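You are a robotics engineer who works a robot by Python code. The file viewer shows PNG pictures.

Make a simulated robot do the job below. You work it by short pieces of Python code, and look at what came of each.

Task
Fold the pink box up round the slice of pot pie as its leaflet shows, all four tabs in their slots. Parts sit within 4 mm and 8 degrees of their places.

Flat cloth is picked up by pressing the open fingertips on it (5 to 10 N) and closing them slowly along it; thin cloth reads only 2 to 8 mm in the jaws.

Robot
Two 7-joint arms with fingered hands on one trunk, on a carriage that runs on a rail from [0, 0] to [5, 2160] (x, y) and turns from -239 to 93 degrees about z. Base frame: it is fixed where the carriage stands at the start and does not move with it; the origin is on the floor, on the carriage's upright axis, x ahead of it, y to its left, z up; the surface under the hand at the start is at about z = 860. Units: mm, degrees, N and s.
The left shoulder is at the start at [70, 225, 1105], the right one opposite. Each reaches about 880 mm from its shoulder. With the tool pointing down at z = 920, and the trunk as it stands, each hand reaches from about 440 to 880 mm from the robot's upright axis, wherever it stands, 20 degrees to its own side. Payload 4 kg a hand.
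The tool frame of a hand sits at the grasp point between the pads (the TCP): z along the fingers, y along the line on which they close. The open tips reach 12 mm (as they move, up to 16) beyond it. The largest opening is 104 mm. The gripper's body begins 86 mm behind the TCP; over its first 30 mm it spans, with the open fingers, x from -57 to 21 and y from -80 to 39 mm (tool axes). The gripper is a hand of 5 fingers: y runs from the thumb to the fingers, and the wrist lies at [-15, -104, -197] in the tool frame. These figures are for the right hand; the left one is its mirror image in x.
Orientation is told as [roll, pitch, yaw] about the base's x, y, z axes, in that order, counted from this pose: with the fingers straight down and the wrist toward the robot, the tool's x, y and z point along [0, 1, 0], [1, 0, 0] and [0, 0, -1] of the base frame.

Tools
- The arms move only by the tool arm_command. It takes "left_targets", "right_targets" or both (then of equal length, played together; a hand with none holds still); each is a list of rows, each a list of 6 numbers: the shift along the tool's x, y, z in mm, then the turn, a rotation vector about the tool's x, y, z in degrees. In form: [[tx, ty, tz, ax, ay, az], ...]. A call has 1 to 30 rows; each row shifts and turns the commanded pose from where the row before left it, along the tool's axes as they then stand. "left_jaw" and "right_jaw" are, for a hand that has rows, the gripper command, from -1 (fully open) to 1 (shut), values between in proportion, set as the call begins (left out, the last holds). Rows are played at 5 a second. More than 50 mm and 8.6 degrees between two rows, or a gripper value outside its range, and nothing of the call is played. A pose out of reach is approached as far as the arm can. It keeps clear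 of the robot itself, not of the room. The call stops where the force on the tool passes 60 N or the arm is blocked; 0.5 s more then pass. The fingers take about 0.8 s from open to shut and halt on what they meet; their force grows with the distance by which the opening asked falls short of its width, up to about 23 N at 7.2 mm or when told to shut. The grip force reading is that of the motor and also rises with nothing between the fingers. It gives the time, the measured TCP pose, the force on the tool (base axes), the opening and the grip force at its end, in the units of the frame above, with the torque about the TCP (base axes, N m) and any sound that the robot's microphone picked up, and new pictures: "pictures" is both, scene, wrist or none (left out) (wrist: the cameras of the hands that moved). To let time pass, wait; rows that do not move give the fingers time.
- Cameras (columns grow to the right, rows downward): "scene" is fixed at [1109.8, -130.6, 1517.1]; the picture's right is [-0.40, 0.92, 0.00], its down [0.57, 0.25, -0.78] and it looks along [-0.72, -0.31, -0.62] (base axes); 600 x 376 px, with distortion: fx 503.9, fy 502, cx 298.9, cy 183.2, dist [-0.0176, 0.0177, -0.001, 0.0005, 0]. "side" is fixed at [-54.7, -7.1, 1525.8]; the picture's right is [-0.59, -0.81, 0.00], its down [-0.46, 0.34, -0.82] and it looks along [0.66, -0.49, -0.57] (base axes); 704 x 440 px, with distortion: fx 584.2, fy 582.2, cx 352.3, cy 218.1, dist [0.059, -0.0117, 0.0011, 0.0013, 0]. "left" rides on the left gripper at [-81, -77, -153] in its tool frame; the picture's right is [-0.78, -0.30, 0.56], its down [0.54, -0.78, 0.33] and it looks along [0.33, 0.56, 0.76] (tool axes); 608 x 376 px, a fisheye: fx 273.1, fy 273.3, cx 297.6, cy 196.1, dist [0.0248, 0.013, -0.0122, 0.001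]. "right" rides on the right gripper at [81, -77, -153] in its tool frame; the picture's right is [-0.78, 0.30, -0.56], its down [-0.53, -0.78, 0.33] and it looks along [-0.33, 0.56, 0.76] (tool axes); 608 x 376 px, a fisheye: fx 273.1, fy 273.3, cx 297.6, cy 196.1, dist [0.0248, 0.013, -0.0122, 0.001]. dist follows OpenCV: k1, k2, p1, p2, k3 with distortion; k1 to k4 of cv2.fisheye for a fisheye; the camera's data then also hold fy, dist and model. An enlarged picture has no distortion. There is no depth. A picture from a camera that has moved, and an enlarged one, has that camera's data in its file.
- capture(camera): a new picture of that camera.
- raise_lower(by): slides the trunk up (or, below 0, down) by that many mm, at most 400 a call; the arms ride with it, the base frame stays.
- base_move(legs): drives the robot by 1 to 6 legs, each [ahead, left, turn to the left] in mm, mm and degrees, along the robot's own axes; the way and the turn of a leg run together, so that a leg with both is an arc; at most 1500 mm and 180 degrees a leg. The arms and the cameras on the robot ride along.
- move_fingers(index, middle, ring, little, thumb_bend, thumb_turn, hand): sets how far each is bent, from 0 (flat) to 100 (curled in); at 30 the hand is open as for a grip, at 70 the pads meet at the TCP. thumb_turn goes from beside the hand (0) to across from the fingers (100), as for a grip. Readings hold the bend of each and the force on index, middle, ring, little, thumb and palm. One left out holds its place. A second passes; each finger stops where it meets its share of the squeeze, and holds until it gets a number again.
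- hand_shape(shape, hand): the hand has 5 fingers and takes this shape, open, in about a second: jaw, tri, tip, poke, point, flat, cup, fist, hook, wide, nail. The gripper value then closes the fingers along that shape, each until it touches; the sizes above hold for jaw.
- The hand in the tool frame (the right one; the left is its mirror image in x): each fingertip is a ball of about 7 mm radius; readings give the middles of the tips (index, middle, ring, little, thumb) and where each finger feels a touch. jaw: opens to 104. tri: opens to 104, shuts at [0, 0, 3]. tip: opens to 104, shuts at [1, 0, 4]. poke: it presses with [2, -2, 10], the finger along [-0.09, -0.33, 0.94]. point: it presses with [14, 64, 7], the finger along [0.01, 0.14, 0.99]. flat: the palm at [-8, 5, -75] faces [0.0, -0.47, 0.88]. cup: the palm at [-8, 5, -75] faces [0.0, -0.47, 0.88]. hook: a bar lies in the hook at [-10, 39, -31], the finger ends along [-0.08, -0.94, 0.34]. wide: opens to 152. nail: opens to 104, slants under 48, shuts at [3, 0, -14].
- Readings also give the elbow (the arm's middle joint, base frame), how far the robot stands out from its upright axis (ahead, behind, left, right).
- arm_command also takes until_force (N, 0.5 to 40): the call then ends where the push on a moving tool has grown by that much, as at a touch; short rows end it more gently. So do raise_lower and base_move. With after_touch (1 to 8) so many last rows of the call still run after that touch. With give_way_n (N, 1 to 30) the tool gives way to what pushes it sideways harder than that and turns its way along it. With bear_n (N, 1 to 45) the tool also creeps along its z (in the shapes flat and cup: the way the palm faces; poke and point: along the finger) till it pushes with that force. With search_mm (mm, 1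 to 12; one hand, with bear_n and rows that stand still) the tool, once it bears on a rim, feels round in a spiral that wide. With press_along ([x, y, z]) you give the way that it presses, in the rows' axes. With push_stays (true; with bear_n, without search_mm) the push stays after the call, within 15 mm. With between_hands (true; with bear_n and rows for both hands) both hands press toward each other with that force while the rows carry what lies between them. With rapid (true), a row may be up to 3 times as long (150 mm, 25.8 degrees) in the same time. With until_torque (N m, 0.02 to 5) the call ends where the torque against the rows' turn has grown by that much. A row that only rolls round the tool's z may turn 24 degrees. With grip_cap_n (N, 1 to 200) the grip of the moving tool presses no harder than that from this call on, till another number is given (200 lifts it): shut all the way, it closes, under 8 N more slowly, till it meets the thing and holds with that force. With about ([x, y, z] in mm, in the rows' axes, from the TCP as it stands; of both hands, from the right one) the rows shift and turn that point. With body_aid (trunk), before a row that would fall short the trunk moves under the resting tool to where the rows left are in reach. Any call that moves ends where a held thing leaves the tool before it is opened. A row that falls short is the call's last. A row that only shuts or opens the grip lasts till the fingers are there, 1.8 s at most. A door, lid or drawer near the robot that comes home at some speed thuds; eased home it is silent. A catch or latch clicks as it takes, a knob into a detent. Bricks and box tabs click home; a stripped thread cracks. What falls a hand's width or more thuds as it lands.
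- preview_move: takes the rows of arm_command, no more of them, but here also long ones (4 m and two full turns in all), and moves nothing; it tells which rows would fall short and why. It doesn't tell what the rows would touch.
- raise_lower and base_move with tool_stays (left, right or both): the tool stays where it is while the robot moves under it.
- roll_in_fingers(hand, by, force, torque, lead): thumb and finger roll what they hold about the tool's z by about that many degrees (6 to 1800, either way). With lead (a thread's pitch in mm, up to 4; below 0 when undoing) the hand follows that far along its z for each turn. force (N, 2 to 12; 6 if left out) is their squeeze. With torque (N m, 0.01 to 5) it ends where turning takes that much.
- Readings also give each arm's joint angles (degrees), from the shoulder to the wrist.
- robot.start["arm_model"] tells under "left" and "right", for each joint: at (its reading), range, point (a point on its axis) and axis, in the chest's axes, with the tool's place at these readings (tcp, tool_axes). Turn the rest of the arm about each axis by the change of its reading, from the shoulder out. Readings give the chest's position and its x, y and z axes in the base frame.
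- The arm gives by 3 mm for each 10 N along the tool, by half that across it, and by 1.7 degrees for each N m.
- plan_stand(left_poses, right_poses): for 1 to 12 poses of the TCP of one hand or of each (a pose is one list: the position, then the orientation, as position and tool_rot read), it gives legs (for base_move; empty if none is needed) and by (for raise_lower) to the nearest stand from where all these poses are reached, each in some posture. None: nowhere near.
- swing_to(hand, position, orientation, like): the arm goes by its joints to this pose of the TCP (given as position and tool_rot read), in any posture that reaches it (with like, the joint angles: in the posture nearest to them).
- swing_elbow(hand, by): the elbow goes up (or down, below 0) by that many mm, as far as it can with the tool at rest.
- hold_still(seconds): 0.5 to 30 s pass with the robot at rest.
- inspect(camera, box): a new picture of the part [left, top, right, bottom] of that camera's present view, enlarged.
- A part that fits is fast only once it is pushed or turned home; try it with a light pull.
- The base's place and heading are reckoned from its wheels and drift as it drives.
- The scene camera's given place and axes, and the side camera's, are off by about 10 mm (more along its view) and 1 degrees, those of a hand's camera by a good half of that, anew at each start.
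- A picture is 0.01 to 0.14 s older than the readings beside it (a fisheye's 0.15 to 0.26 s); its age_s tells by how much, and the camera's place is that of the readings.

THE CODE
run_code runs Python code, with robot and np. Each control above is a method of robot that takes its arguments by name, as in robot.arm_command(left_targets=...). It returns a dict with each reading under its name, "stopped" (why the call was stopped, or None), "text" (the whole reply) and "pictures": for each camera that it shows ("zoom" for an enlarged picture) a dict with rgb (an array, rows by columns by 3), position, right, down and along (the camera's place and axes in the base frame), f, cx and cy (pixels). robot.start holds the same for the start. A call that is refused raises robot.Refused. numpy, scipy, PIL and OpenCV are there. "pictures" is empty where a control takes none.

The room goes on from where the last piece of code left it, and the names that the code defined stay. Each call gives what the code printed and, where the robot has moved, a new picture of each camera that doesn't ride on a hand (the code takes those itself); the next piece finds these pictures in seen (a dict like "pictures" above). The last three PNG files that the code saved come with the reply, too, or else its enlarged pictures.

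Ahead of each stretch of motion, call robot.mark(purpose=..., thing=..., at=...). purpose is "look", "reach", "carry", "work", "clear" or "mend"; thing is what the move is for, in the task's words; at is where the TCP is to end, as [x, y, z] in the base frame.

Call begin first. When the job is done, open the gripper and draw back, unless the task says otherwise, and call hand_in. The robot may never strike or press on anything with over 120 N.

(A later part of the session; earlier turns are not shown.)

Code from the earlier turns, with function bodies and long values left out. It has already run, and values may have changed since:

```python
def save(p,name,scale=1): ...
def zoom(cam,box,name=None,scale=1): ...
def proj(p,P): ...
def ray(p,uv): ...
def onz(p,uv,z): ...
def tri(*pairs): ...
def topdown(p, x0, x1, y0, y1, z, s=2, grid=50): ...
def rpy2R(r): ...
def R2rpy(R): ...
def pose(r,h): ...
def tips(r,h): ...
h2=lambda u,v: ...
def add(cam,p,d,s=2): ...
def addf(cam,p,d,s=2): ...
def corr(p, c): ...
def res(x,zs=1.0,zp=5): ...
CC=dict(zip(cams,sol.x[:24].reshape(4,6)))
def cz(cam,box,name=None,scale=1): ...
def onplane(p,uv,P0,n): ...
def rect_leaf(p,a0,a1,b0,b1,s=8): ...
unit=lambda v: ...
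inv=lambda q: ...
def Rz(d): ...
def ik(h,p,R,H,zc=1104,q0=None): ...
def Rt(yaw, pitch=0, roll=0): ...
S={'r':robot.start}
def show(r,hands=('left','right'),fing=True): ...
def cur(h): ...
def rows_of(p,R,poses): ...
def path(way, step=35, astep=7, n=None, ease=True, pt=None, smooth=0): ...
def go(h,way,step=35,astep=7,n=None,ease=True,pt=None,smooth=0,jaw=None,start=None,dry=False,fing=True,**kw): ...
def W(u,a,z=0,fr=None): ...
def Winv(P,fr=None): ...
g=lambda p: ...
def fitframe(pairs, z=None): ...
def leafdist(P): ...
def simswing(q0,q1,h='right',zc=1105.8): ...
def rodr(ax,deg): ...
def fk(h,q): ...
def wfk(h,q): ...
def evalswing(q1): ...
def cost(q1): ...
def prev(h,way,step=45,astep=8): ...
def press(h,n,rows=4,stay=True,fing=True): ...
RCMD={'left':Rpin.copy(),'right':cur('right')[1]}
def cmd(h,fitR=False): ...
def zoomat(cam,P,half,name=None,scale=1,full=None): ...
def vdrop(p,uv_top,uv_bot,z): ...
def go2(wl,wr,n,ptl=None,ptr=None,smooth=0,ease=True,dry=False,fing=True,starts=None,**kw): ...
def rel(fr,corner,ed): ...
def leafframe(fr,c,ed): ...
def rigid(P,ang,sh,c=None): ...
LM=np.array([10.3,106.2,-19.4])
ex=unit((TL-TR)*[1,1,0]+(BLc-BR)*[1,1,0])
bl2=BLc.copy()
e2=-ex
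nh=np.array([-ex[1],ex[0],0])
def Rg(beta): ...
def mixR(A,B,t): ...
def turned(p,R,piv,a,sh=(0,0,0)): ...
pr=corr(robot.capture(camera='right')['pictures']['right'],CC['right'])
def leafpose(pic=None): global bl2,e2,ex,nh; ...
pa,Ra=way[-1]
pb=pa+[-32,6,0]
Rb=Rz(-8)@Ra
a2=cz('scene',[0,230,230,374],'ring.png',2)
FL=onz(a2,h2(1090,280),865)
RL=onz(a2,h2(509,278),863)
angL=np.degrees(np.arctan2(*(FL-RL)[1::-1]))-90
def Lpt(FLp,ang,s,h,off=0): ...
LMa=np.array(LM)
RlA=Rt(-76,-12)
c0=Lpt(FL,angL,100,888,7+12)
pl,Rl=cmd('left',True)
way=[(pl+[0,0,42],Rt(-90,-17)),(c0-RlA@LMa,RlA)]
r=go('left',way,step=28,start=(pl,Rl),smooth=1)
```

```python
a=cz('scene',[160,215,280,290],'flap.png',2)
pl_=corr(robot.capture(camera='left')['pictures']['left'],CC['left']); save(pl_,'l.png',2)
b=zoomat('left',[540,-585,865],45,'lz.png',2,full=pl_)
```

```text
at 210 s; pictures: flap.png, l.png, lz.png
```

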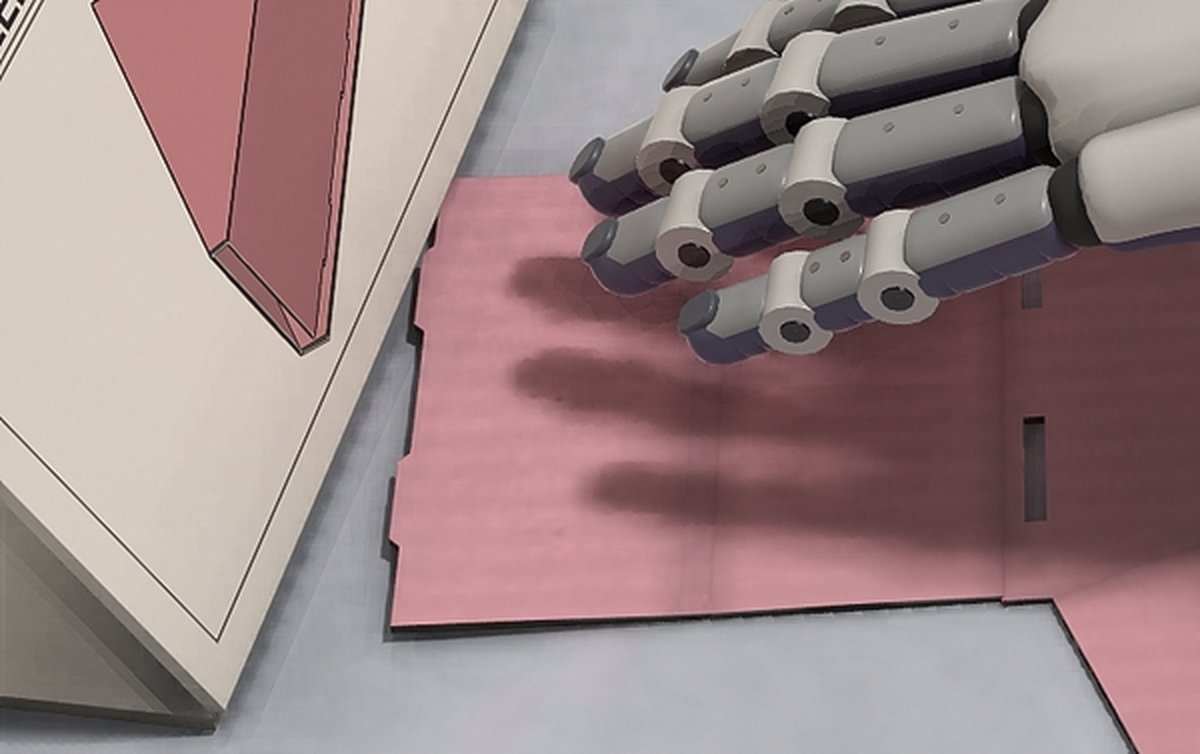

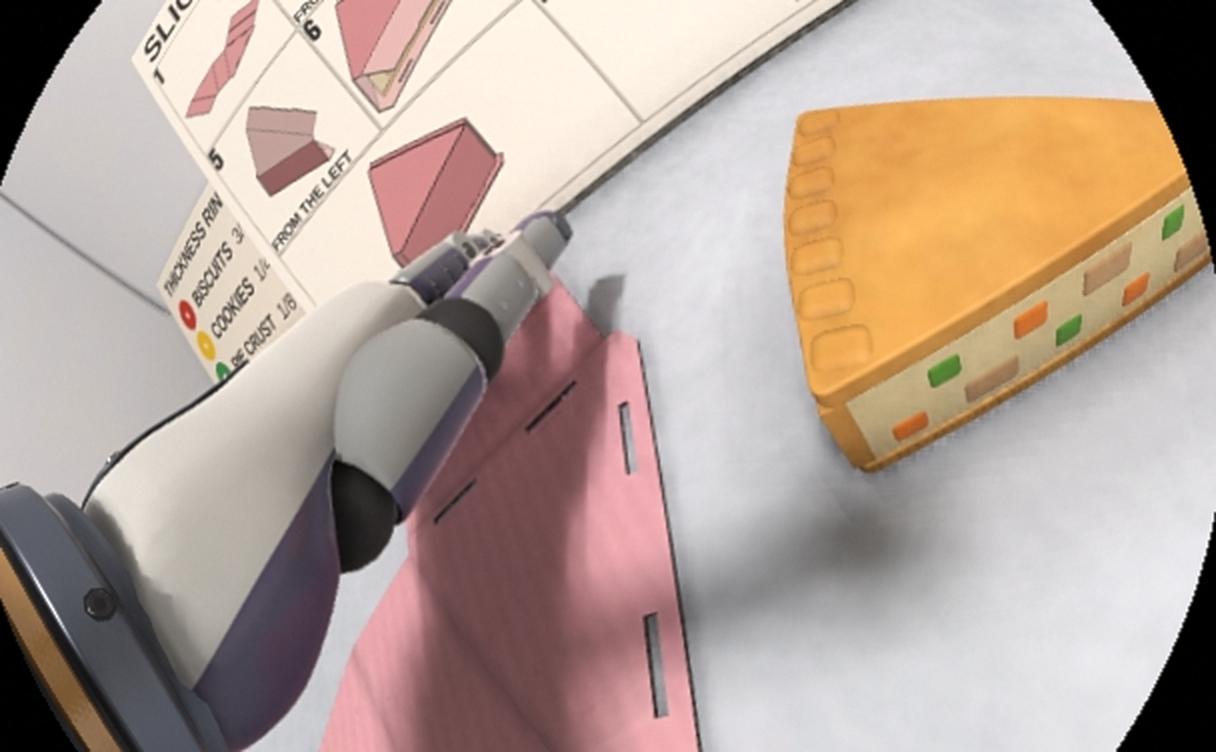

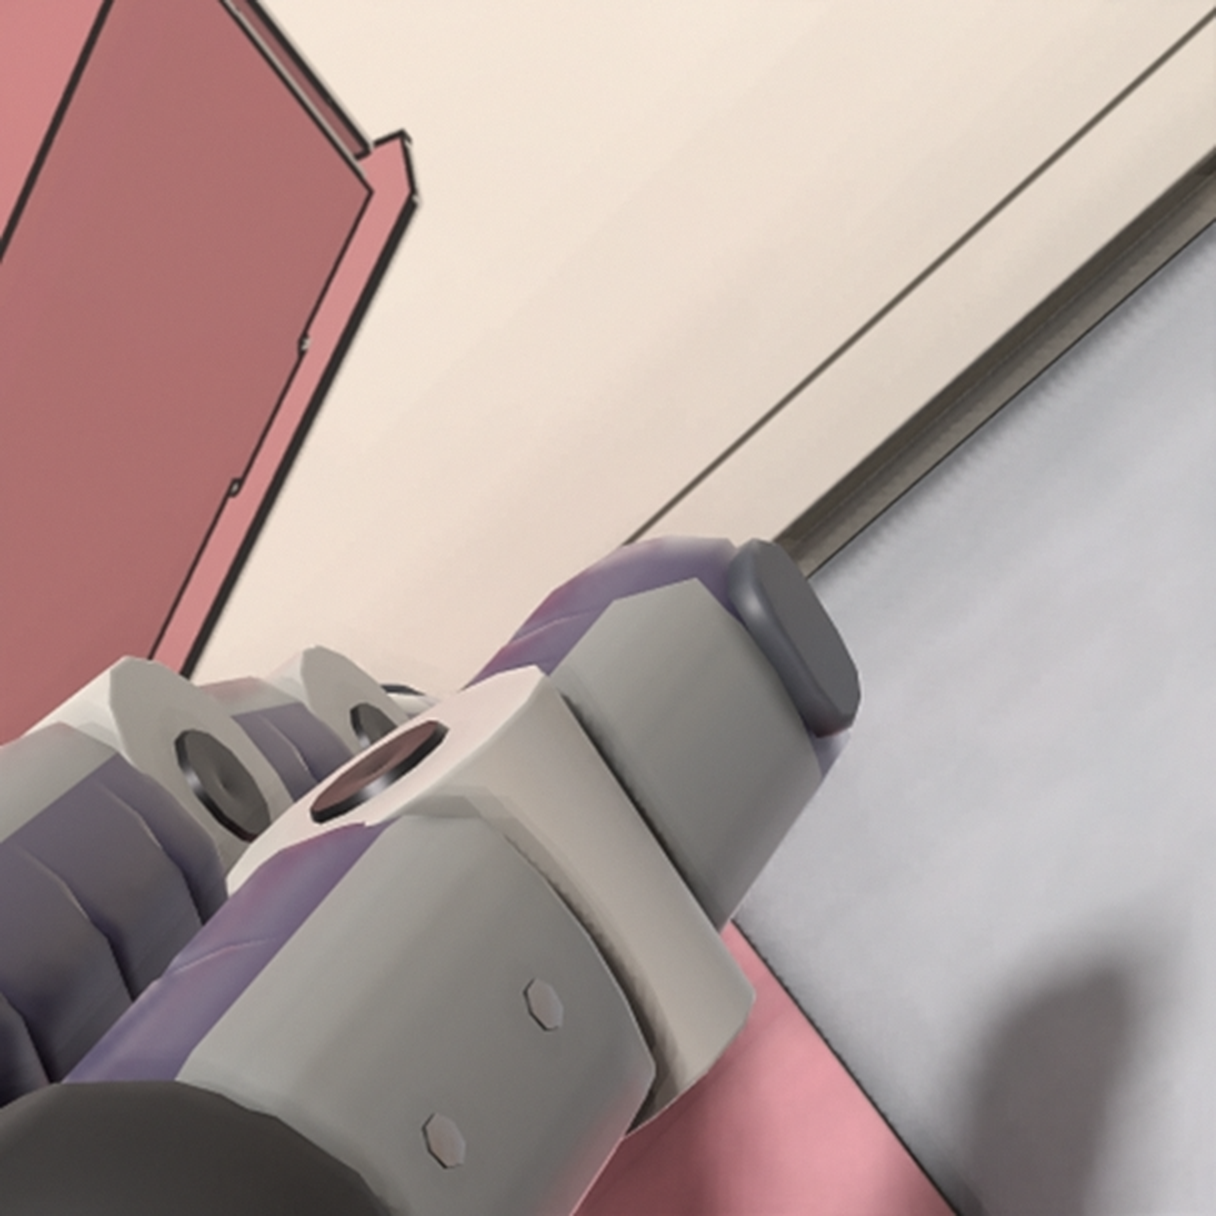

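```python
FL=onz(a,h2(222,712),865); F2_=onz(a,h2(528,0),865); angL=np.degrees(np.arctan2(*(FL-F2_)[1::-1])); print(FL,angL)
pg,Rg_=cur('right'); gl=Rz(-angL)@(pg-FL); print('grip in leaflet frame',gl)
FLt=np.array([666,-604,865.]); angT=-3.5
wl=[];wr=[]
p0l,R0l=cur('left')
for k,(tl,tr) in enumerate([(0,0),(0.45,0.3),(0.8,0.7),(1,1)]):
    FLk=FL+(FLt-FL)*tl; ak=angL+(angT-angL)*(0.5*(tl+tr))
    g=FLk+Rz(ak)@gl; g[2]=pg[2]-1.5*tr
    c=Lpt(FLk,ak,112,886,6 if k else 9)
    wl.append((c-RlA@LMa,RlA)); wr.append((g,Rz((ak-angL)-3*tr)@Rb)); print(c.round(0),g.round(0),round(ak,1),'edge at x=532',Lpt(FLk,ak,(FLk[0]-532)/np.cos(np.radians(ak)),864).round(0))
r=go2(wl,wr,n=14,dry=True)
```

```text
[ 670.82 -547.75  865.  ] 15.100094593563837
grip in leaflet frame [-389.21  -55.89   87.5 ]
[ 563. -579.  886.] [ 310. -703.  952.] 15.1 edge at x=532 [ 532. -585.  864.]
[ 559. -594.  886.] [ 291. -683.  952.] 8.1 edge at x=532 [ 532. -593.  864.]
[ 555. -601.  886.] [ 279. -656.  951.] 1.2 edge at x=532 [ 532. -595.  864.]
[ 554. -603.  886.] [ 274. -636.  951.] -3.5 edge at x=532 [ 532. -596.  864.]
every row is in reach
left fingertips at the last pose, as now bent (base frame): [[531.0, -599.0, 885.0], [556.0, -604.0, 882.0], [575.0, -590.0, 885.0], [591.0, -561.0, 892.0], [492.0, -563.0, 899.0]]
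right fingertips at the last pose, as now bent (base frame): [[275.0, -639.0, 956.0], [272.0, -631.0, 942.0], [262.0, -624.0, 930.0], [248.0, -617.0, 919.0], [273.0, -629.0, 956.0]]
at 210 s; pictures: scene, side
```

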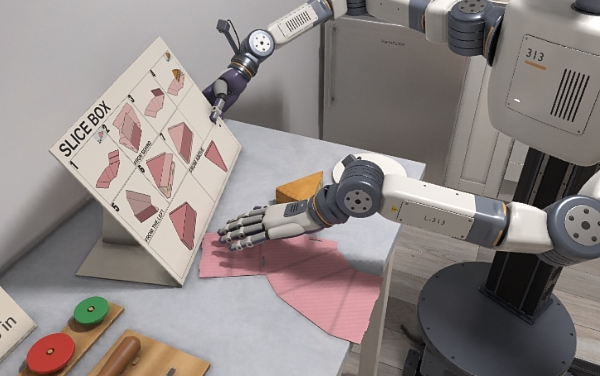

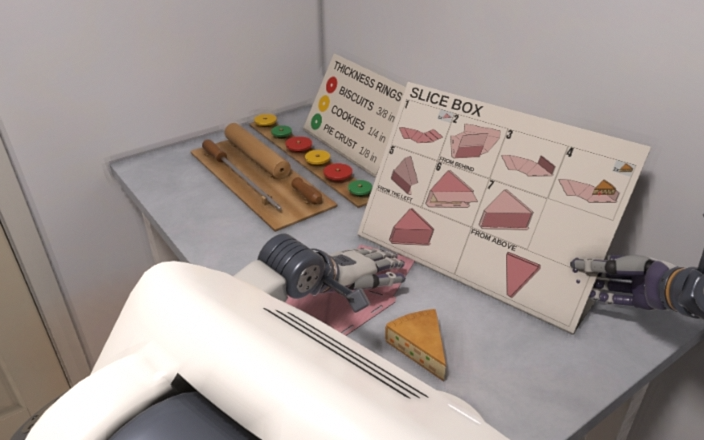

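```python
def seg(start,way,ns):
    out=[]; p,R=start
    for (q,Q),n in zip(way,ns):
        for i in range(1,n+1): out.append((p+(q-p)*i/n,mixR(R,Q,i/n)))
        p,R=np.array(q,float),Q
    return out
def go2s(wl,wr,ns,starts=None,dry=False,fing=True,**kw):
    a={}
    for i,(h,w) in enumerate((('left',wl),('right',wr))):
        if w is None: continue
        st=starts[i] if starts and starts[i] is not None else cur(h); a[h+'_targets']=rows_of(*st,seg(st,w,ns))
    if dry:
        r=robot.preview_move(**a); print(r['text']); return r
    r=robot.arm_command(**a,**kw); show(r,[h for h in ('left','right') if h+'_targets' in a],fing)
    if wl: RCMD['left']=wl[-1][1]; CMD['left']=wl[-1]
    if wr: RCMD['right']=wr[-1][1]; CMD['right']=wr[-1]
    return r
CMD={}
robot.mark(purpose='mend',thing='leaflet (back to its place)',at=wr[-1][0].tolist())
r=go2s(wl,wr,[3,4,3,3])
a=cz('scene',[110,160,390,335],'blank.png',2)
```

```text
t 213.8 stopped: None | base [-2.7, 1.5, -25.0] chest [0.3, -0.2, 1106.0]
  left [521.5, -509.2, 842.3] [0.1, -12.1, -75.7] F [-0.3, 1.6, 1.6] T [-0.1, 0.02, 0.06] w 95.8 gf 0.0 flat
    bend [1.0, 0.0, 0.0, 0.0, 32.0, 0.0] ff [0.0, 1.4, 0.0, 0.0, 0.0, 0.1] q [77.1, -18.5, -79.4, 29.7, 75.5, -37.6, -5.6] elbow [386.6, -70.2, 1038.8]
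    tips(tool) [[-12.1, 95.6, -24.1], [10.4, 106.2, -19.6], [32.7, 98.4, -23.5], [54.9, 76.7, -36.6], [-40.7, 56.5, -47.0]]
    tips(base) [[531.6, -597.9, 885.9], [556.2, -603.3, 883.7], [575.7, -589.6, 886.0], [591.3, -560.9, 894.3], [493.2, -563.3, 900.0]]
  right [273.1, -636.1, 951.5] [74.5, 29.1, -93.6] F [0.6, -2.7, 1.6] T [-0.22, -0.02, 0.08] w 0.1 gf 14.4 jaw
    bend [71.0, 71.0, 72.0, 72.0, 70.0, 100.0] ff [1.2, 5.5, 0.2, 3.6, 10.1, 0.0] q [82.6, 103.4, -97.5, 124.0, 27.8, -31.0, 172.3] elbow [-226.1, -513.5, 1109.9]
    tips(tool) [[5.4, 3.6, 3.4], [-10.8, 2.3, 3.9], [-27.1, 2.5, -2.5], [-42.9, 3.0, -12.7], [1.0, -4.7, 3.1]]
    tips(base) [[277.5, -641.6, 953.5], [274.2, -632.6, 940.4], [264.1, -625.3, 928.0], [250.4, -618.8, 916.9], [276.6, -632.3, 953.9]]
  * left_touch [None, [7.4, 115.3, -18.9], None, None, None]
  * right_touch [[4.3, 0.5, 2.8], [-13.8, -0.3, 9.2], None, [-43.0, -1.4, -13.0], [-0.6, -3.2, 2.9]]
  * left joints allow a turn about the tool's z of [0.0, 0.0]
  * right joints allow a turn about the tool's z of [130.0, -40.0]
at 214 s; pictures: scene, side, blank.png
```

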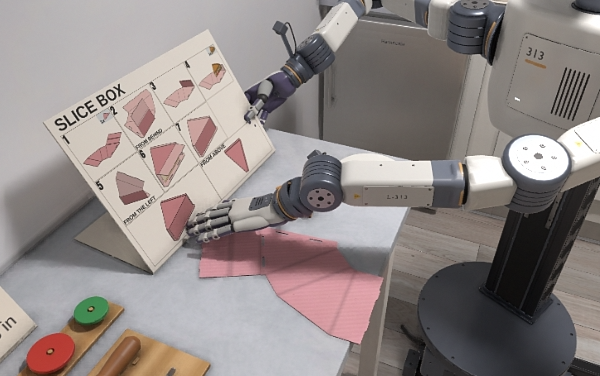

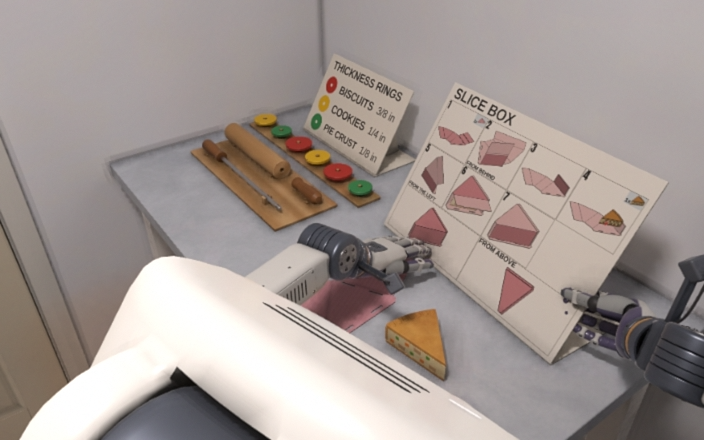

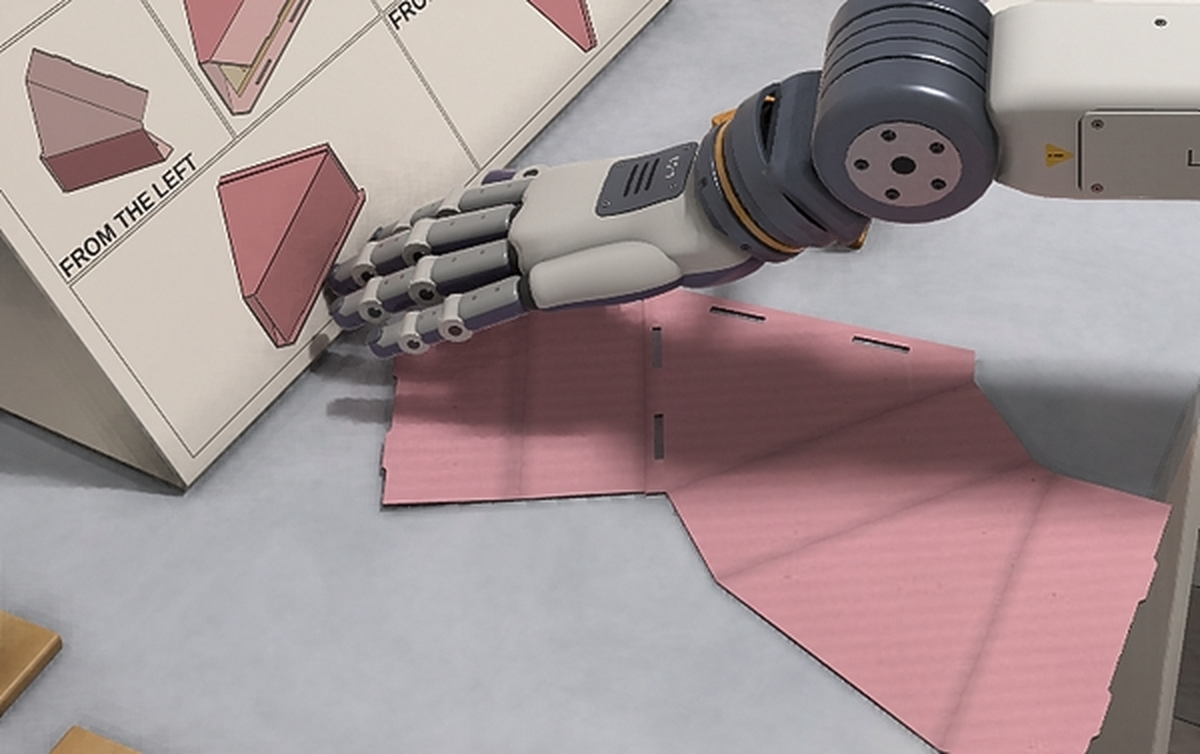

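```python
FL=onz(a,h2(186,488),864); F2_=onz(a,h2(668,0),864); angL=np.degrees(np.arctan2(*(FL-F2_)[1::-1])); print('leaflet',FL,angL,'centre',FL+Rz(angL)@[-207,-93,0])
bl2=FL.copy(); ex=Rz(angL)@[1,0,0]; e2=-ex; nh=Rz(angL)@[0,1,0]
FR=fitframe({'B1':onz(a,h2(646,494),863),'B2':onz(a,h2(667,492),863),'B5':onz(a,h2(974,351),863),'S1':onz(a,h2(659,436),863),'S2':onz(a,h2(657,347),863),'S3':onz(a,h2(738,314),863),'S4':onz(a,h2(881,344),863),'W1':onz(a,h2(717,581),862),'F2':onz(a,h2(1170,505),862)})
for ang in (25,35,45):
    fr={'O':np.array([540,-425.]),'ang':ang}
    for (aa,z,pit) in ((-100,850,15),(-100,850,0),(-60,900,0),(-25,895,-25),(5,905,0),(5,905,15)):
        p=W(0,aa,z,fr); q,e,m,el=ik('right',p,Rt(ang-90,pit),-25,q0=[80,20,-85,60,20,-80,70])
        print(ang,aa,z,pit,q.round(0),round(e,1),round(m,1),el.round(0))
```

```text
leaflet [ 666.98 -609.94  864.  ] -4.016304319179775 centre [ 453.97 -688.21  864.  ]
frame [ 547.01 -466.5 ] 28.1 res [0.8 0.3 1.2 0.3 0.2 0.6 0.1 0.7 1. ]
25 -100 850 15 [ 84.  18. -84.  43.  63. -80.  66.] 0.0 35.1 [ 228. -452. 1074.]
25 -100 850 0 [ 82.  23. -85.  60.  47. -80.  81.] 0.0 34.8 [ 207. -472. 1062.]
25 -60 900 0 [ 92.  25. -94.  71.  56. -85.  88.] 0.0 30.2 [ 201. -482. 1112.]
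25 -25 895 -25 [ 87.  24. -98.  88.  28. -98. 105.] 0.0 17.1 [ 205. -477. 1084.]
25 5 905 0 [  97.   25. -101.   83.   61.  -88.  100.] 0.0 27.0 [ 199. -481. 1141.]
25 5 905 15 [ 97.  25. -98.  73.  75. -86.  88.] 0.0 29.3 [ 199. -482. 1139.]
35 -100 850 15 [ 83.  16. -80.  38.  62. -77.  54.] 0.0 36.2 [ 238. -439. 1070.]
35 -100 850 0 [ 80.  23. -81.  59.  45. -76.  70.] 0.0 39.4 [ 207. -471. 1052.]
35 -60 900 0 [ 89.  27. -90.  72.  53. -81.  78.] 0.0 34.3 [ 195. -488. 1100.]
35 -25 895 -25 [ 77.  29. -84.  93.  16. -93.  92.] 0.0 21.8 [ 178. -493. 1034.]
35 5 905 0 [ 95.  29. -97.  86.  57. -85.  90.] 0.0 30.4 [ 184. -496. 1126.]
35 5 905 15 [ 95.  27. -96.  74.  74. -83.  78.] 0.0 31.7 [ 192. -489. 1131.]
45 -100 850 15 [ 83.  13. -76.  34.  62. -74.  42.] 0.0 31.8 [ 248. -425. 1067.]
45 -100 850 0 [ 78.  22. -77.  59.  45. -71.  60.] 0.0 43.9 [ 208. -468. 1043.]
45 -60 900 0 [ 87.  28. -85.  72.  52. -77.  68.] 0.0 38.4 [ 190. -492. 1088.]
45 -25 895 -25 [ 66.  31. -71.  97.  10. -86.  78.] 0.0 29.3 [ 152. -497.  989.]
45 5 905 0 [ 91.  32. -92.  89.  55. -81.  80.] 0.0 34.3 [ 169. -509. 1111.]
45 5 905 15 [ 94.  29. -93.  75.  73. -81.  68.] 0.0 33.9 [ 185. -495. 1123.]
at 214 s; pictures: none, as the robot has not moved
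```

```python
pg,Rg_=CMD['right']
Rl1=Rt(-92,-15); tipL=W(2,100,876)
pl0,Rl0=CMD['left']
wl=[(pl0+[-8,30,6],RlA),(pl0+[-12,80,10],mixR(RlA,Rl1,0.3)),(tipL+[5,-30,14]-Rl1@LMa,mixR(RlA,Rl1,0.9)),(tipL-Rl1@LMa,Rl1)]
out=pg-58*Rg_[:,2]; Rout=Rz(14)@Rg_
wr=[(pg,Rg_),(pg,Rg_),(pg-45*Rg_[:,2],Rz(8)@Rg_),(out+[-4,12,10],Rout)]
r=go2s(wl,wr,[2,2,4,3],starts=(CMD['left'],CMD['right']),dry=True)
robot.mark(purpose='clear',thing='leaflet',at=wr[-1][0].tolist())
r=go2s(wl,wr,[2,2,4,3],starts=(CMD['left'],CMD['right']),right_jaw=-0.15)
```

```text
every row is in reach
left fingertips at the last pose, as now bent (base frame): [[481.0, -367.0, 875.0], [504.0, -380.0, 874.0], [526.0, -371.0, 875.0], [549.0, -347.0, 881.0], [454.0, -322.0, 887.0]]
right fingertips at the last pose, as now bent (base frame): [[216.0, -630.0, 979.0], [211.0, -622.0, 966.0], [199.0, -617.0, 952.0], [184.0, -615.0, 942.0], [213.0, -621.0, 980.0]]
t 217.8 stopped: None | base [-2.7, 1.5, -25.0] chest [0.6, -0.1, 1105.7]
  left [497.9, -280.8, 827.5] [0.1, -15.1, -91.8] F [0.7, 0.4, 0.6] T [0.01, -0.01, 0.02] w 95.8 gf 0.1 flat
    bend [1.0, 0.0, 0.0, 0.0, 32.0, 0.0] ff [0.0, 0.1, 0.1, 0.0, 0.0, 0.1] q [72.0, 29.3, -84.9, 92.8, 79.3, -35.2, -6.5] elbow [486.4, 189.4, 1014.3]
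    tips(tool) [[-12.1, 95.6, -24.1], [10.5, 105.9, -19.8], [32.7, 98.4, -23.5], [54.9, 76.7, -36.6], [-40.7, 56.5, -47.0]]
    tips(base) [[483.1, -366.4, 875.7], [505.3, -378.2, 874.2], [527.8, -370.6, 875.9], [550.7, -347.0, 882.9], [455.8, -321.8, 887.5]]
  right [209.6, -625.2, 976.7] [74.7, 29.3, -79.6] F [0.6, 0.0, 0.3] T [0.0, 0.01, 0.03] w 59.2 gf 0.0 jaw
    bend [47.0, 47.0, 47.0, 47.0, 47.0, 100.0] ff [0.1, 0.0, 0.0, 0.0, 0.0, 0.0] q [37.5, 120.1, -67.5, 121.0, 67.6, 5.4, 136.8] elbow [-237.8, -472.7, 1233.3]
    tips(tool) [[6.5, 36.7, 3.9], [-12.0, 36.1, 3.2], [-28.5, 37.5, 0.0], [-41.8, 39.5, -12.3], [-0.4, -37.7, 3.5]]
    tips(base) [[221.2, -658.2, 963.3], [214.1, -650.2, 948.2], [205.7, -645.5, 934.4], [190.0, -645.4, 925.0], [206.8, -591.6, 994.0]]
  * left joints allow a turn about the tool's z of [150.0, -180.0]
  * right joints allow a turn about the tool's z of [20.0, 0.0]
at 218 s; pictures: scene, side
```

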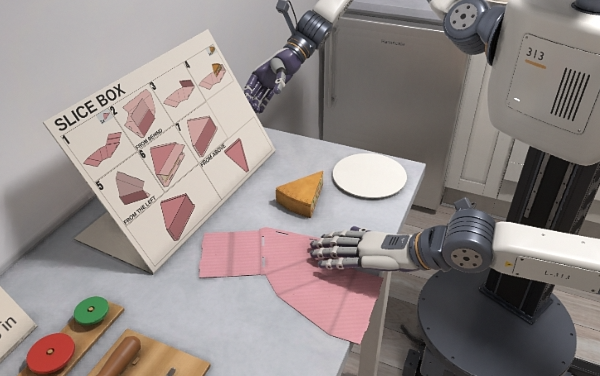

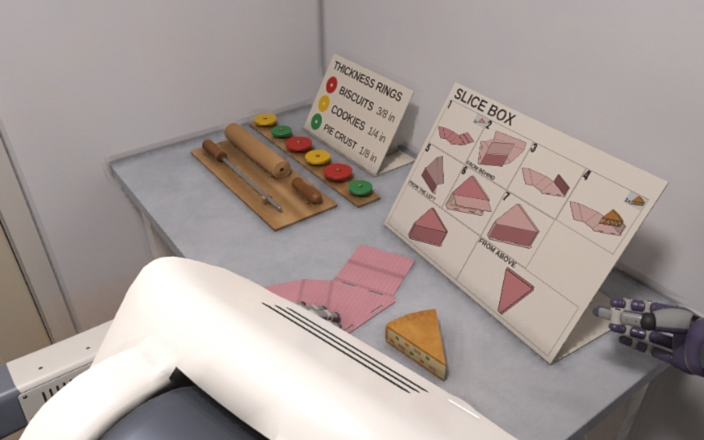

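```python
FRt={'O':np.array([535,-422.]),'ang':36.}
Tp=W(2,100,868,FRt)
robot.mark(purpose='work',thing='pink box blank (slide it clear of the leaflet)',at=(Tp-Rz(8)@Rl1@LMa).tolist())
r=go2s([(CMD['left'][0]+[0,0,-9],Rl1)],None,[2],starts=(CMD['left'],None),fing=False)
r=press('left',13,rows=3)
pl,Rl=cmd('left')
dA=FRt['ang']-FR['ang']; O0=np.r_[FR['O'],0]; O1=np.r_[FRt['O'],0]
p1=O1+Rz(dA)@(pl-O0)+[0,2,0]; R1=Rz(dA)@Rl
r=go('left',[(p1,R1)],n=8,start=(pl,Rl)); RCMD['left']=R1; CMD['left']=(p1,R1)
a=cz('scene',[160,170,420,333],'blank.png',2)
q0=np.array(r['right_joint angles'])
Pv=np.array([470,-470,985.]); Rv=Rt(-54,5)
q1,e,m,el=ik('right',Pv,Rv,-25,q0=[85,35,-90,90,50,-85,80]); print(q1.round(0),e,m,el)
HPt=np.array([[6,45,10],[-45,45,-10],[0,-45,10],[81,-77,-153],[0,60,-50]])
for t in np.linspace(0,1,11):
    p,Rq,pts=wfk('right',q0+(q1-q0)*t); print(round(t,1),p.round(0),R2rpy(Rq).round(0),'leaf',leafdist(p+HPt@Rq.T).round(0),'elbow',pts[3].round(0))
```

```text
t 218.6 stopped: None | base [-2.7, 1.5, -25.0] chest [0.2, -0.2, 1105.7]
  left [496.9, -281.7, 818.4] [0.1, -15.3, -91.8] F [0.3, 0.5, 2.4] T [-0.24, -0.04, -0.01] w 95.8 gf 0.1 flat
  * left_touch [[-11.9, 93.7, -18.8], [11.5, 105.1, -15.3], None, None, None]
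  * left joints allow a turn about the tool's z of [150.0, -180.0]
t 219.8 stopped: None | base [-2.7, 1.5, -25.0] chest [-0.2, 0.1, 1105.7]
  left [496.7, -282.8, 814.7] [0.1, -16.5, -92.2] F [0.7, 0.9, 7.7] T [-0.79, 0.03, 0.1] w 0.1 gf 0.0 flat
    bend [0.0, 0.0, 0.0, 0.0, 32.0, 0.0] ff [1.2, 5.2, 0.9, 0.0, 0.0, 0.1] q [70.0, 29.5, -84.7, 91.9, 79.9, -32.9, -9.4] elbow [481.4, 193.4, 1000.0]
    tips(tool) [[-11.9, 97.1, -25.9], [10.9, 108.6, -21.5], [32.6, 98.7, -25.9], [54.9, 76.7, -36.6], [-40.7, 56.5, -47.0]]
    tips(base) [[481.5, -368.0, 867.1], [503.8, -381.2, 866.2], [525.9, -371.2, 867.6], [549.1, -348.0, 871.7], [454.4, -322.0, 875.7]]
  * left_mean force [0.58, 1.06, 5.98]
  * left_still pressing with 13
  * left_touch [[-12.6, 95.5, -21.2], [11.5, 106.6, -16.5], [32.7, 97.1, -20.2], None, None]
  * right_mean force [0.17, -0.09, 0.21]
  * left joints allow a turn about the tool's z of [150.0, 0.0]
  cmd left [ 496.7 -280.9  809.8] [  0. -15. -92.] fit [ -0.6 -16.  -91.3] minus measured [ 0.   1.9 -4.9]
t 222.3 stopped: None | base [-2.7, 1.5, -25.0] chest [-1.5, -0.2, 1105.3]
  left [460.8, -247.0, 817.2] [0.0, -16.9, -84.1] F [1.8, -1.8, 10.1] T [-0.79, -0.1, 0.09] w 0.1 gf 0.0 flat
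    bend [0.0, 0.0, 1.0, 0.0, 32.0, 0.0] ff [3.5, 5.6, 0.8, 0.0, 0.0, 0.0] q [64.7, 35.7, -82.1, 107.8, 52.9, -37.1, 19.4] elbow [470.3, 228.2, 986.7]
    tips(tool) [[-10.4, 94.5, -22.7], [11.2, 105.5, -19.9], [33.5, 96.9, -24.7], [54.9, 76.7, -36.6], [-40.7, 56.5, -47.0]]
    tips(base) [[459.1, -331.4, 866.4], [481.7, -340.5, 866.9], [502.9, -328.6, 869.0], [521.9, -303.8, 874.5], [424.5, -291.4, 878.6]]
  * left_touch [[-10.7, 94.1, -17.6], [11.1, 105.0, -15.8], [33.2, 95.1, -17.6], None, None]
  * left joints allow a turn about the tool's z of [180.0, -100.0]
[106.  42. -98.  94.  71. -86.  81.] 0.0014393337727583372 28.55390513836825 [ 111.92 -533.66 1176.77]
0.0 [ 207. -626.  976.] [ 75.  29. -80.] leaf [ 36.  69.  73. 178.  93.] elbow [-240. -471. 1233.]
0.1 [ 230. -632.  944.] [ 71.  29. -81.] leaf [ 48.  68.  44. 144.  90.] elbow [-234. -494. 1190.]
0.2 [ 260. -627.  916.] [ 66.  29. -81.] leaf [ 56.  66.  31. 103.  84.] elbow [-216. -516. 1151.]
0.3 [ 295. -615.  894.] [ 60.  28. -80.] leaf [54. 64. 33. 66. 79.] elbow [-188. -536. 1120.]
0.4 [ 333. -596.  880.] [ 54.  27. -77.] leaf [41. 55. 45. 64. 67.] elbow [-151. -552. 1097.]
0.5 [ 369. -573.  876.] [ 47.  25. -74.] leaf [20. 40. 64. 92. 45.] elbow [-108. -565. 1085.]
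0.6 [ 401. -549.  880.] [ 40.  22. -70.] leaf [ 11.  21.  89. 131.  16.] elbow [ -61. -572. 1084.]
0.7 [ 428. -525.  893.] [ 31.  18. -66.] leaf [ 38.  14. 116. 177.  20.] elbow [ -13. -573. 1094.]
0.8 [ 449. -504.  915.] [ 22.  14. -61.] leaf [ 69.  43. 142. 229.  60.] elbow [  33. -568. 1114.]
0.9 [ 463. -486.  946.] [ 11.  10. -57.] leaf [102.  78. 168. 282. 103.] elbow [  76. -555. 1143.]
1.0 [ 470. -470.  987.] [  0.   5. -54.] leaf [137. 117. 197. 336. 149.] elbow [ 112. -534. 1179.]
at 222 s; pictures: scene, side, blank.png
```

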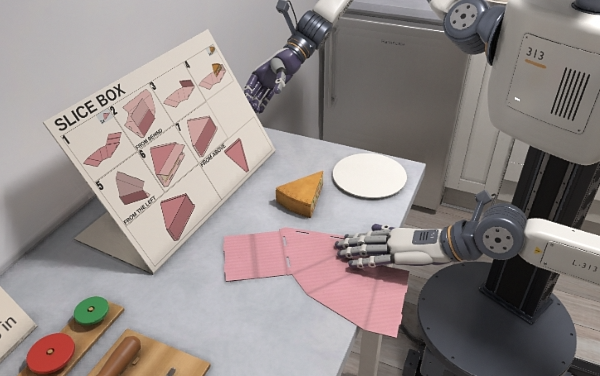

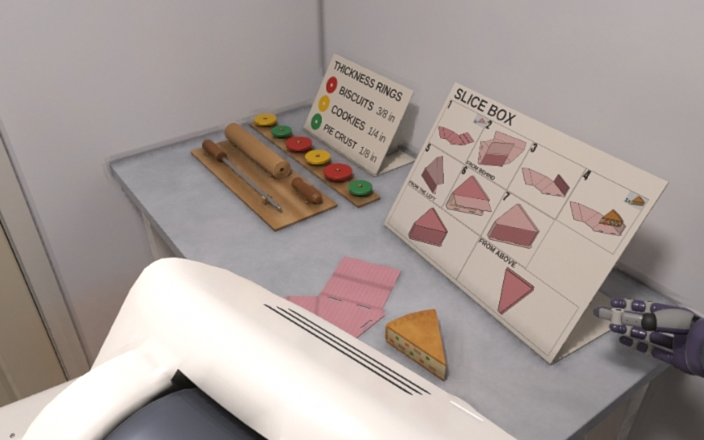

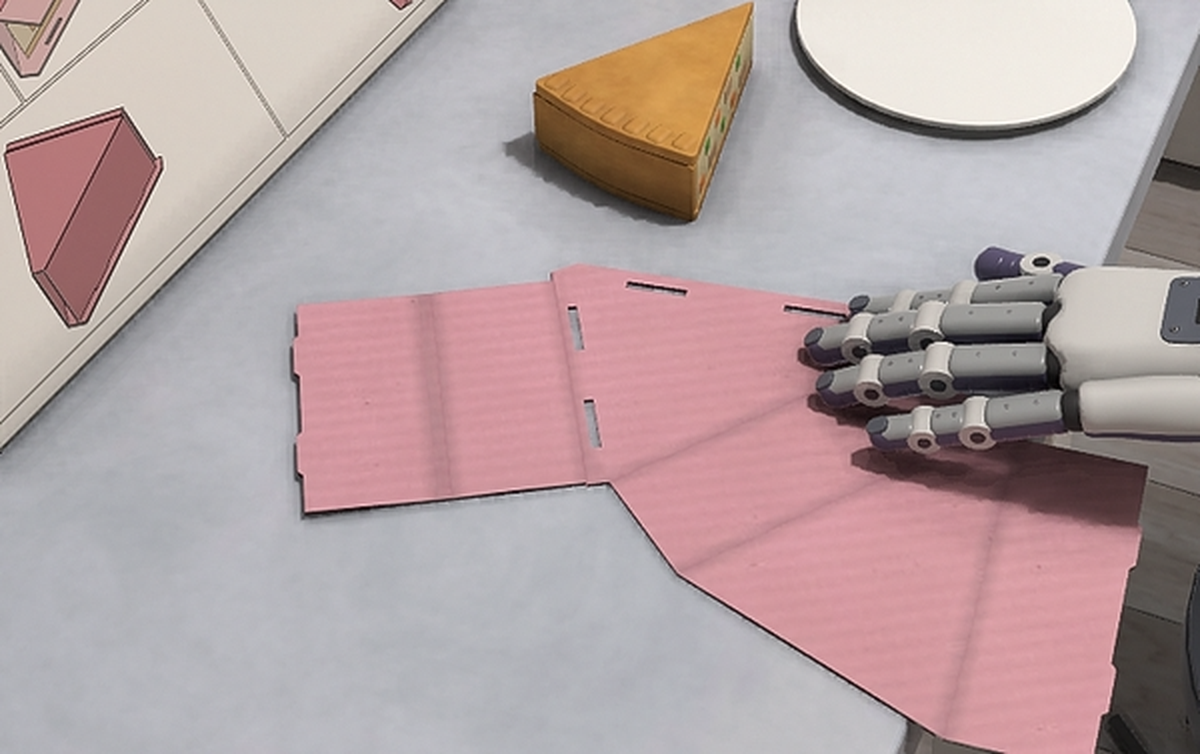

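```python
FR=fitframe({'B1':onz(a,h2(587,485),863),'B2':onz(a,h2(608,483),863),'B4':onz(a,h2(576,264),863),'S1':onz(a,h2(592,423),863),'S2':onz(a,h2(576,328),863),'S3':onz(a,h2(657,288),863),'W1':onz(a,h2(677,573),862),'F2':onz(a,h2(1148,466),862),'A1':onz(a,h2(304,512),864)})
pg,Rg_=CMD['right']; yaw=FR['ang']-90
Rv=Rt(yaw,8); Pv=W(0,-75,940)
way=[(pg+[5,62,-4],mixR(Rg_,Rv,0.12)),(np.array([300,-515,975.]),mixR(Rg_,Rv,0.45)),(np.array([460,-480,965.]),mixR(Rg_,Rv,0.9)),(Pv,Rv)]
r=go('right',way+[(W(0,-100,862),Rt(yaw,15)),(W(0,-25,895),Rt(yaw,-25))],step=45,astep=8,start=(pg,Rg_),dry=True,ease=False)
for p,Rq in path([(pg,Rg_)]+way,step=40,astep=7,smooth=1): print(p.round(0),'leaf',leafdist(p+HPt@Rq.T).round(0),'low',(p+HPt@Rq.T)[:,2].min().round(0),'wrist',(p+Rq@[-15,-104,-197]).round(0))
pL,RL_=cur('left'); print('left cam',pL+RL_@[-81,-77,-153],'left wrist',pL+RL_@[15,-104,-197])
```

```text
frame [ 531.44 -428.22] 32.27 res [0.7 1.  1.  0.  0.6 0.5 1.  0.8 1.1]
20 every row is in reach
right fingertips at the last pose, as now bent (base frame): [[565.0, -473.0, 907.0], [550.0, -482.0, 908.0], [535.0, -490.0, 911.0], [521.0, -494.0, 923.0], [523.0, -419.0, 877.0]]
[ 215. -607.  973.] leaf [ 19.  57.  83. 175.  78.] low 916.0 wrist [  14. -573. 1062.]
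[ 221. -581.  971.] leaf [ 14.  52. 102. 178.  63.] low 917.0 wrist [  24. -553. 1073.]
[ 233. -560.  971.] leaf [ 29.  46. 117. 180.  46.] low 921.0 wrist [  44. -536. 1087.]
[ 251. -546.  972.] leaf [ 43.  39. 128. 181.  32.] low 926.0 wrist [  70. -525. 1102.]
[ 270. -534.  973.] leaf [ 56.  39. 139. 188.  35.] low 932.0 wrist [ 100. -516. 1116.]
[ 290. -522.  974.] leaf [ 68.  48. 150. 202.  49.] low 937.0 wrist [ 131. -505. 1130.]
[ 314. -513.  974.] leaf [ 78.  57. 158. 220.  62.] low 942.0 wrist [ 167. -495. 1141.]
[ 340. -506.  972.] leaf [ 85.  64. 163. 236.  72.] low 946.0 wrist [ 207. -486. 1150.]
[ 368. -500.  971.] leaf [ 92.  70. 168. 252.  83.] low 950.0 wrist [ 248. -476. 1158.]
[ 396. -494.  969.] leaf [ 99.  77. 172. 267.  93.] low 953.0 wrist [ 290. -465. 1164.]
[ 423. -488.  967.] leaf [105.  84. 177. 282. 104.] low 952.0 wrist [ 333. -453. 1168.]
[ 453. -484.  964.] leaf [110.  89. 179. 294. 112.] low 949.0 wrist [ 377. -442. 1170.]
[ 486. -483.  959.] leaf [110.  90. 178. 298. 114.] low 943.0 wrist [ 419. -436. 1166.]
[ 521. -486.  951.] leaf [106.  86. 173. 297. 112.] low 935.0 wrist [ 460. -436. 1160.]
[ 551. -489.  945.] leaf [102.  83. 168. 296. 110.] low 929.0 wrist [ 495. -435. 1154.]
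[ 571. -492.  940.] leaf [ 99.  81. 165. 294. 108.] low 924.0 wrist [ 518. -436. 1150.]
left cam [ 368.08 -137.8   941.21] left wrist [459.61 -89.51 975.46]
at 222 s; pictures: scene, side
```

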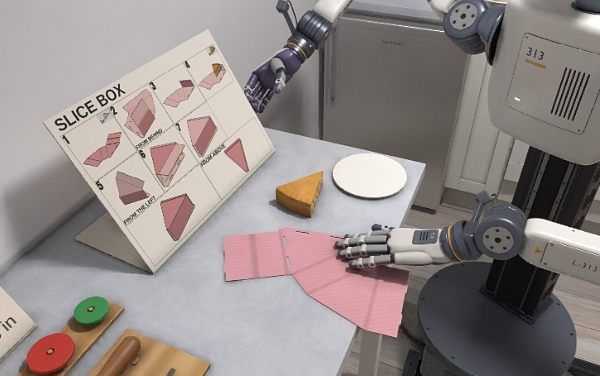

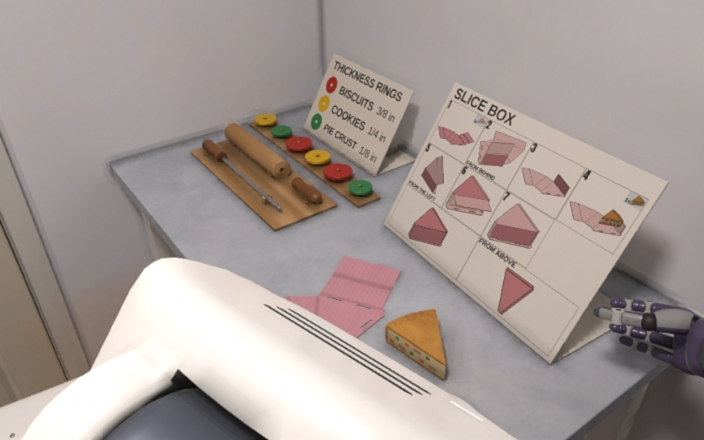

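```python
way[0]=(pg+[-6,64,-4],mixR(Rg_,Rv,0.1))
robot.mark(purpose='reach',thing="box's back flap",at=Pv.tolist())
r=go('right',way,step=40,astep=7,start=(pg,Rg_),smooth=1); RCMD['right']=Rv; CMD['right']=(Pv,Rv)
r=robot.hand_shape(shape='nail',hand='right'); show(r,('right',))
print(robot.start.get('text','')[:0])
pr=corr(robot.capture(camera='right')['pictures']['right'],CC['right']); save(pr,'r.png',2)
```

```text
t 226.9 stopped: None | base [-2.7, 1.5, -25.0] chest [0.3, 0.7, 1109.7]
  right [567.2, -489.0, 939.5] [-0.3, 8.0, -57.6] F [-0.2, 0.3, -0.2] T [-0.01, 0.01, 0.02] w 59.2 gf 0.1 jaw
    bend [47.0, 47.0, 47.0, 47.0, 47.0, 100.0] ff [0.0, 0.0, 0.0, 0.0, 0.0, 0.0] q [78.3, 21.8, -58.3, 63.5, 40.1, -96.3, 61.6] elbow [212.0, -465.8, 1053.4]
    tips(tool) [[6.5, 36.7, 3.9], [-12.0, 36.1, 3.2], [-28.5, 37.5, 0.0], [-41.8, 39.5, -12.3], [-0.4, -37.7, 3.5]]
    tips(base) [[591.9, -515.8, 930.5], [576.0, -525.3, 931.4], [563.0, -535.6, 934.4], [553.9, -545.9, 946.4], [546.6, -457.3, 941.3]]
  * left_touch [[-12.3, 93.9, -17.2], [11.0, 104.7, -14.5], [33.0, 96.1, -17.6], None, None]
  * right joints allow a turn about the tool's z of [50.0, -100.0]
t 227.8 stopped: None | base [-2.7, 1.5, -25.0] chest [0.3, 0.9, 1109.7]
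  right [567.2, -488.5, 939.7] [-0.3, 7.9, -57.6] F [0.2, -0.4, -0.1] T [-0.02, 0.02, 0.01] w 97.8 gf 0.1 nail
    bend [30.0, 90.0, 92.0, 93.0, 35.0, 98.0] ff [0.0, 0.1, 0.0, 0.0, 0.0, 0.1] q [78.3, 21.8, -58.3, 63.5, 40.1, -96.3, 61.6] elbow [212.0, -465.8, 1053.4]
    tips(tool) [[1.1, 58.6, 2.0], [-8.3, -3.3, -42.4], [-24.5, -8.7, -50.7], [-35.3, -8.7, -57.7], [0.5, -58.9, 0.7]]
    tips(base) [[599.1, -536.7, 929.7], [561.8, -495.0, 982.2], [545.9, -500.1, 991.2], [537.3, -506.7, 998.2], [536.3, -438.9, 947.1]]
  * left_touch [[-12.0, 94.0, -18.6], [9.8, 104.8, -14.4], None, None, None]
at 228 s; pictures: scene, side, r.png
```

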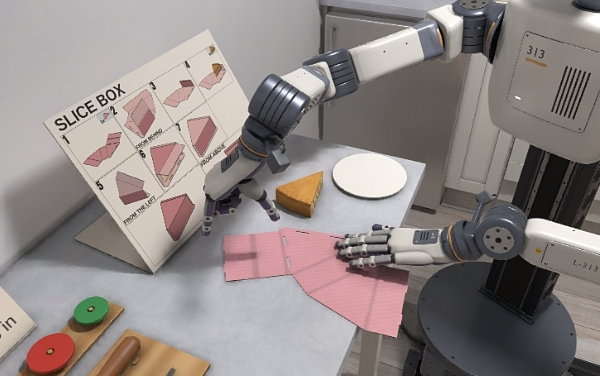

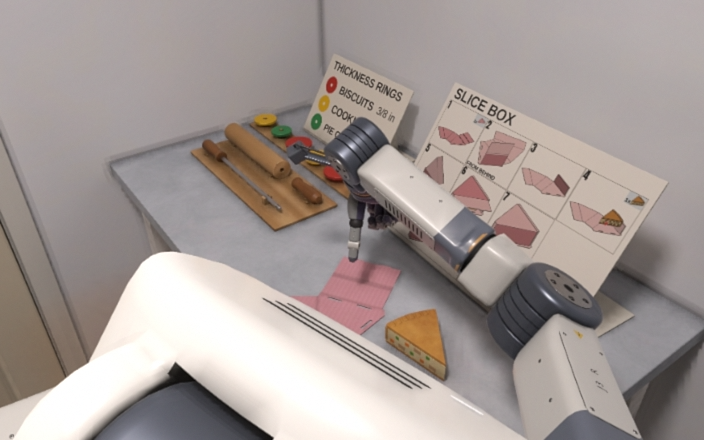

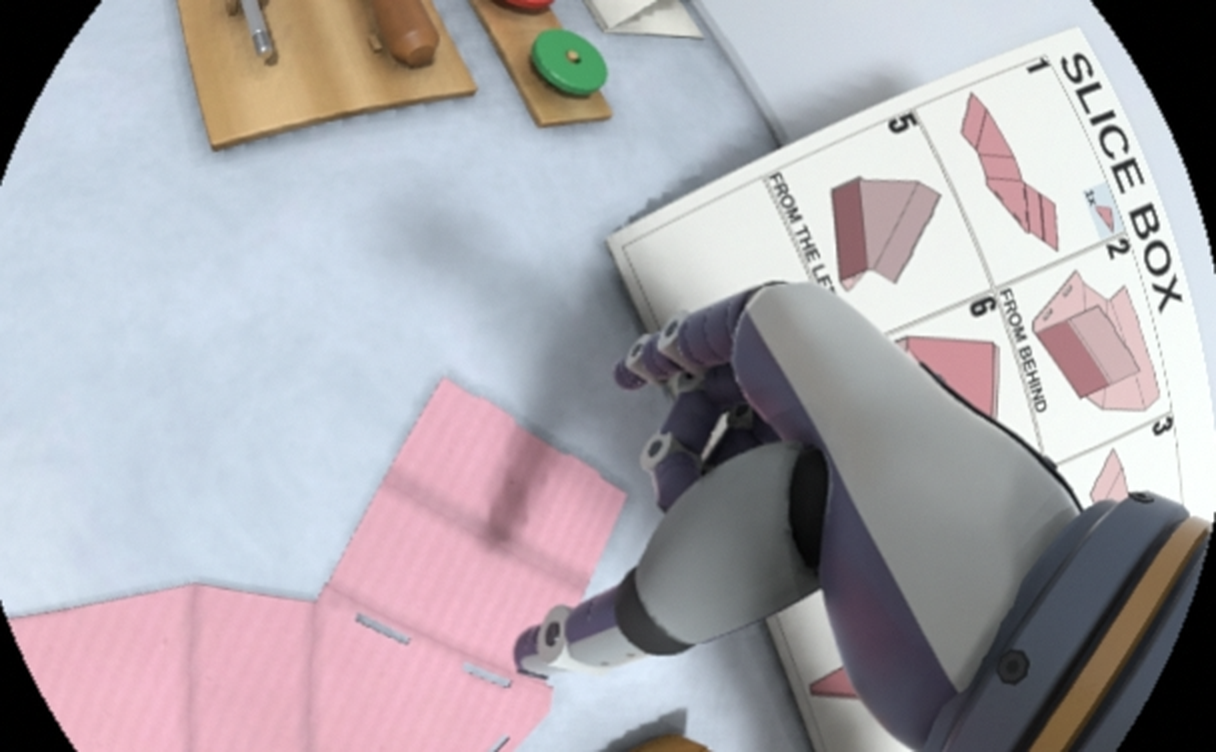

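```python
Rs=Rt(yaw,14); Ph=W(0,-97,880)
robot.mark(purpose='reach',thing="box's back flap (its end)",at=Ph.tolist())
r=go('right',[(Ph,Rs)],n=6,jaw=0.33); RCMD['right']=Rs; CMD['right']=(Ph,Rs)
def tb(r,h): return np.array([Winv(t) for t in tips(r,h)]).round(1)
print(tb(r,'right'))
a=cz('scene',[190,205,290,290],'z1.png',2)
b=zoomat('right',W(0,-105,865),40,'z2.png',2)
```

```text
t 229.6 stopped: None | base [-2.7, 1.5, -25.0] chest [0.2, 0.7, 1109.7]
  right [583.8, -510.7, 881.5] [0.1, 13.8, -57.5] F [-0.5, -0.9, -0.5] T [-0.02, -0.02, 0.0] w 34.9 gf 0.0 nail
    bend [70.0, 93.0, 95.0, 96.0, 46.0, 100.0] ff [0.0, 0.0, 0.0, 0.1, 0.0, 0.0] q [76.8, 17.2, -57.2, 47.0, 41.6, -87.9, 54.2] elbow [229.0, -446.1, 1045.1]
    tips(tool) [[2.4, 23.1, -13.8], [-9.3, -4.4, -47.1], [-25.5, -7.0, -56.3], [-36.0, -8.7, -62.3], [1.4, -25.0, -15.2]]
    tips(base) [[599.6, -531.1, 889.4], [579.6, -521.6, 928.3], [565.8, -530.0, 937.8], [556.8, -535.5, 944.0], [573.9, -492.5, 902.2]]
  * left_touch [None, [11.0, 104.9, -15.2], None, None, None]
  * right joints allow a turn about the tool's z of [30.0, -70.0]
[[   2.7 -123.4  889.4]
 [  -9.1 -104.7  928.3]
 [ -25.3 -104.4  937.8]
 [ -35.8 -104.2  944. ]
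 [   1.5  -77.   902.2]]
at 230 s; pictures: scene, side, z1.png, z2.png
```

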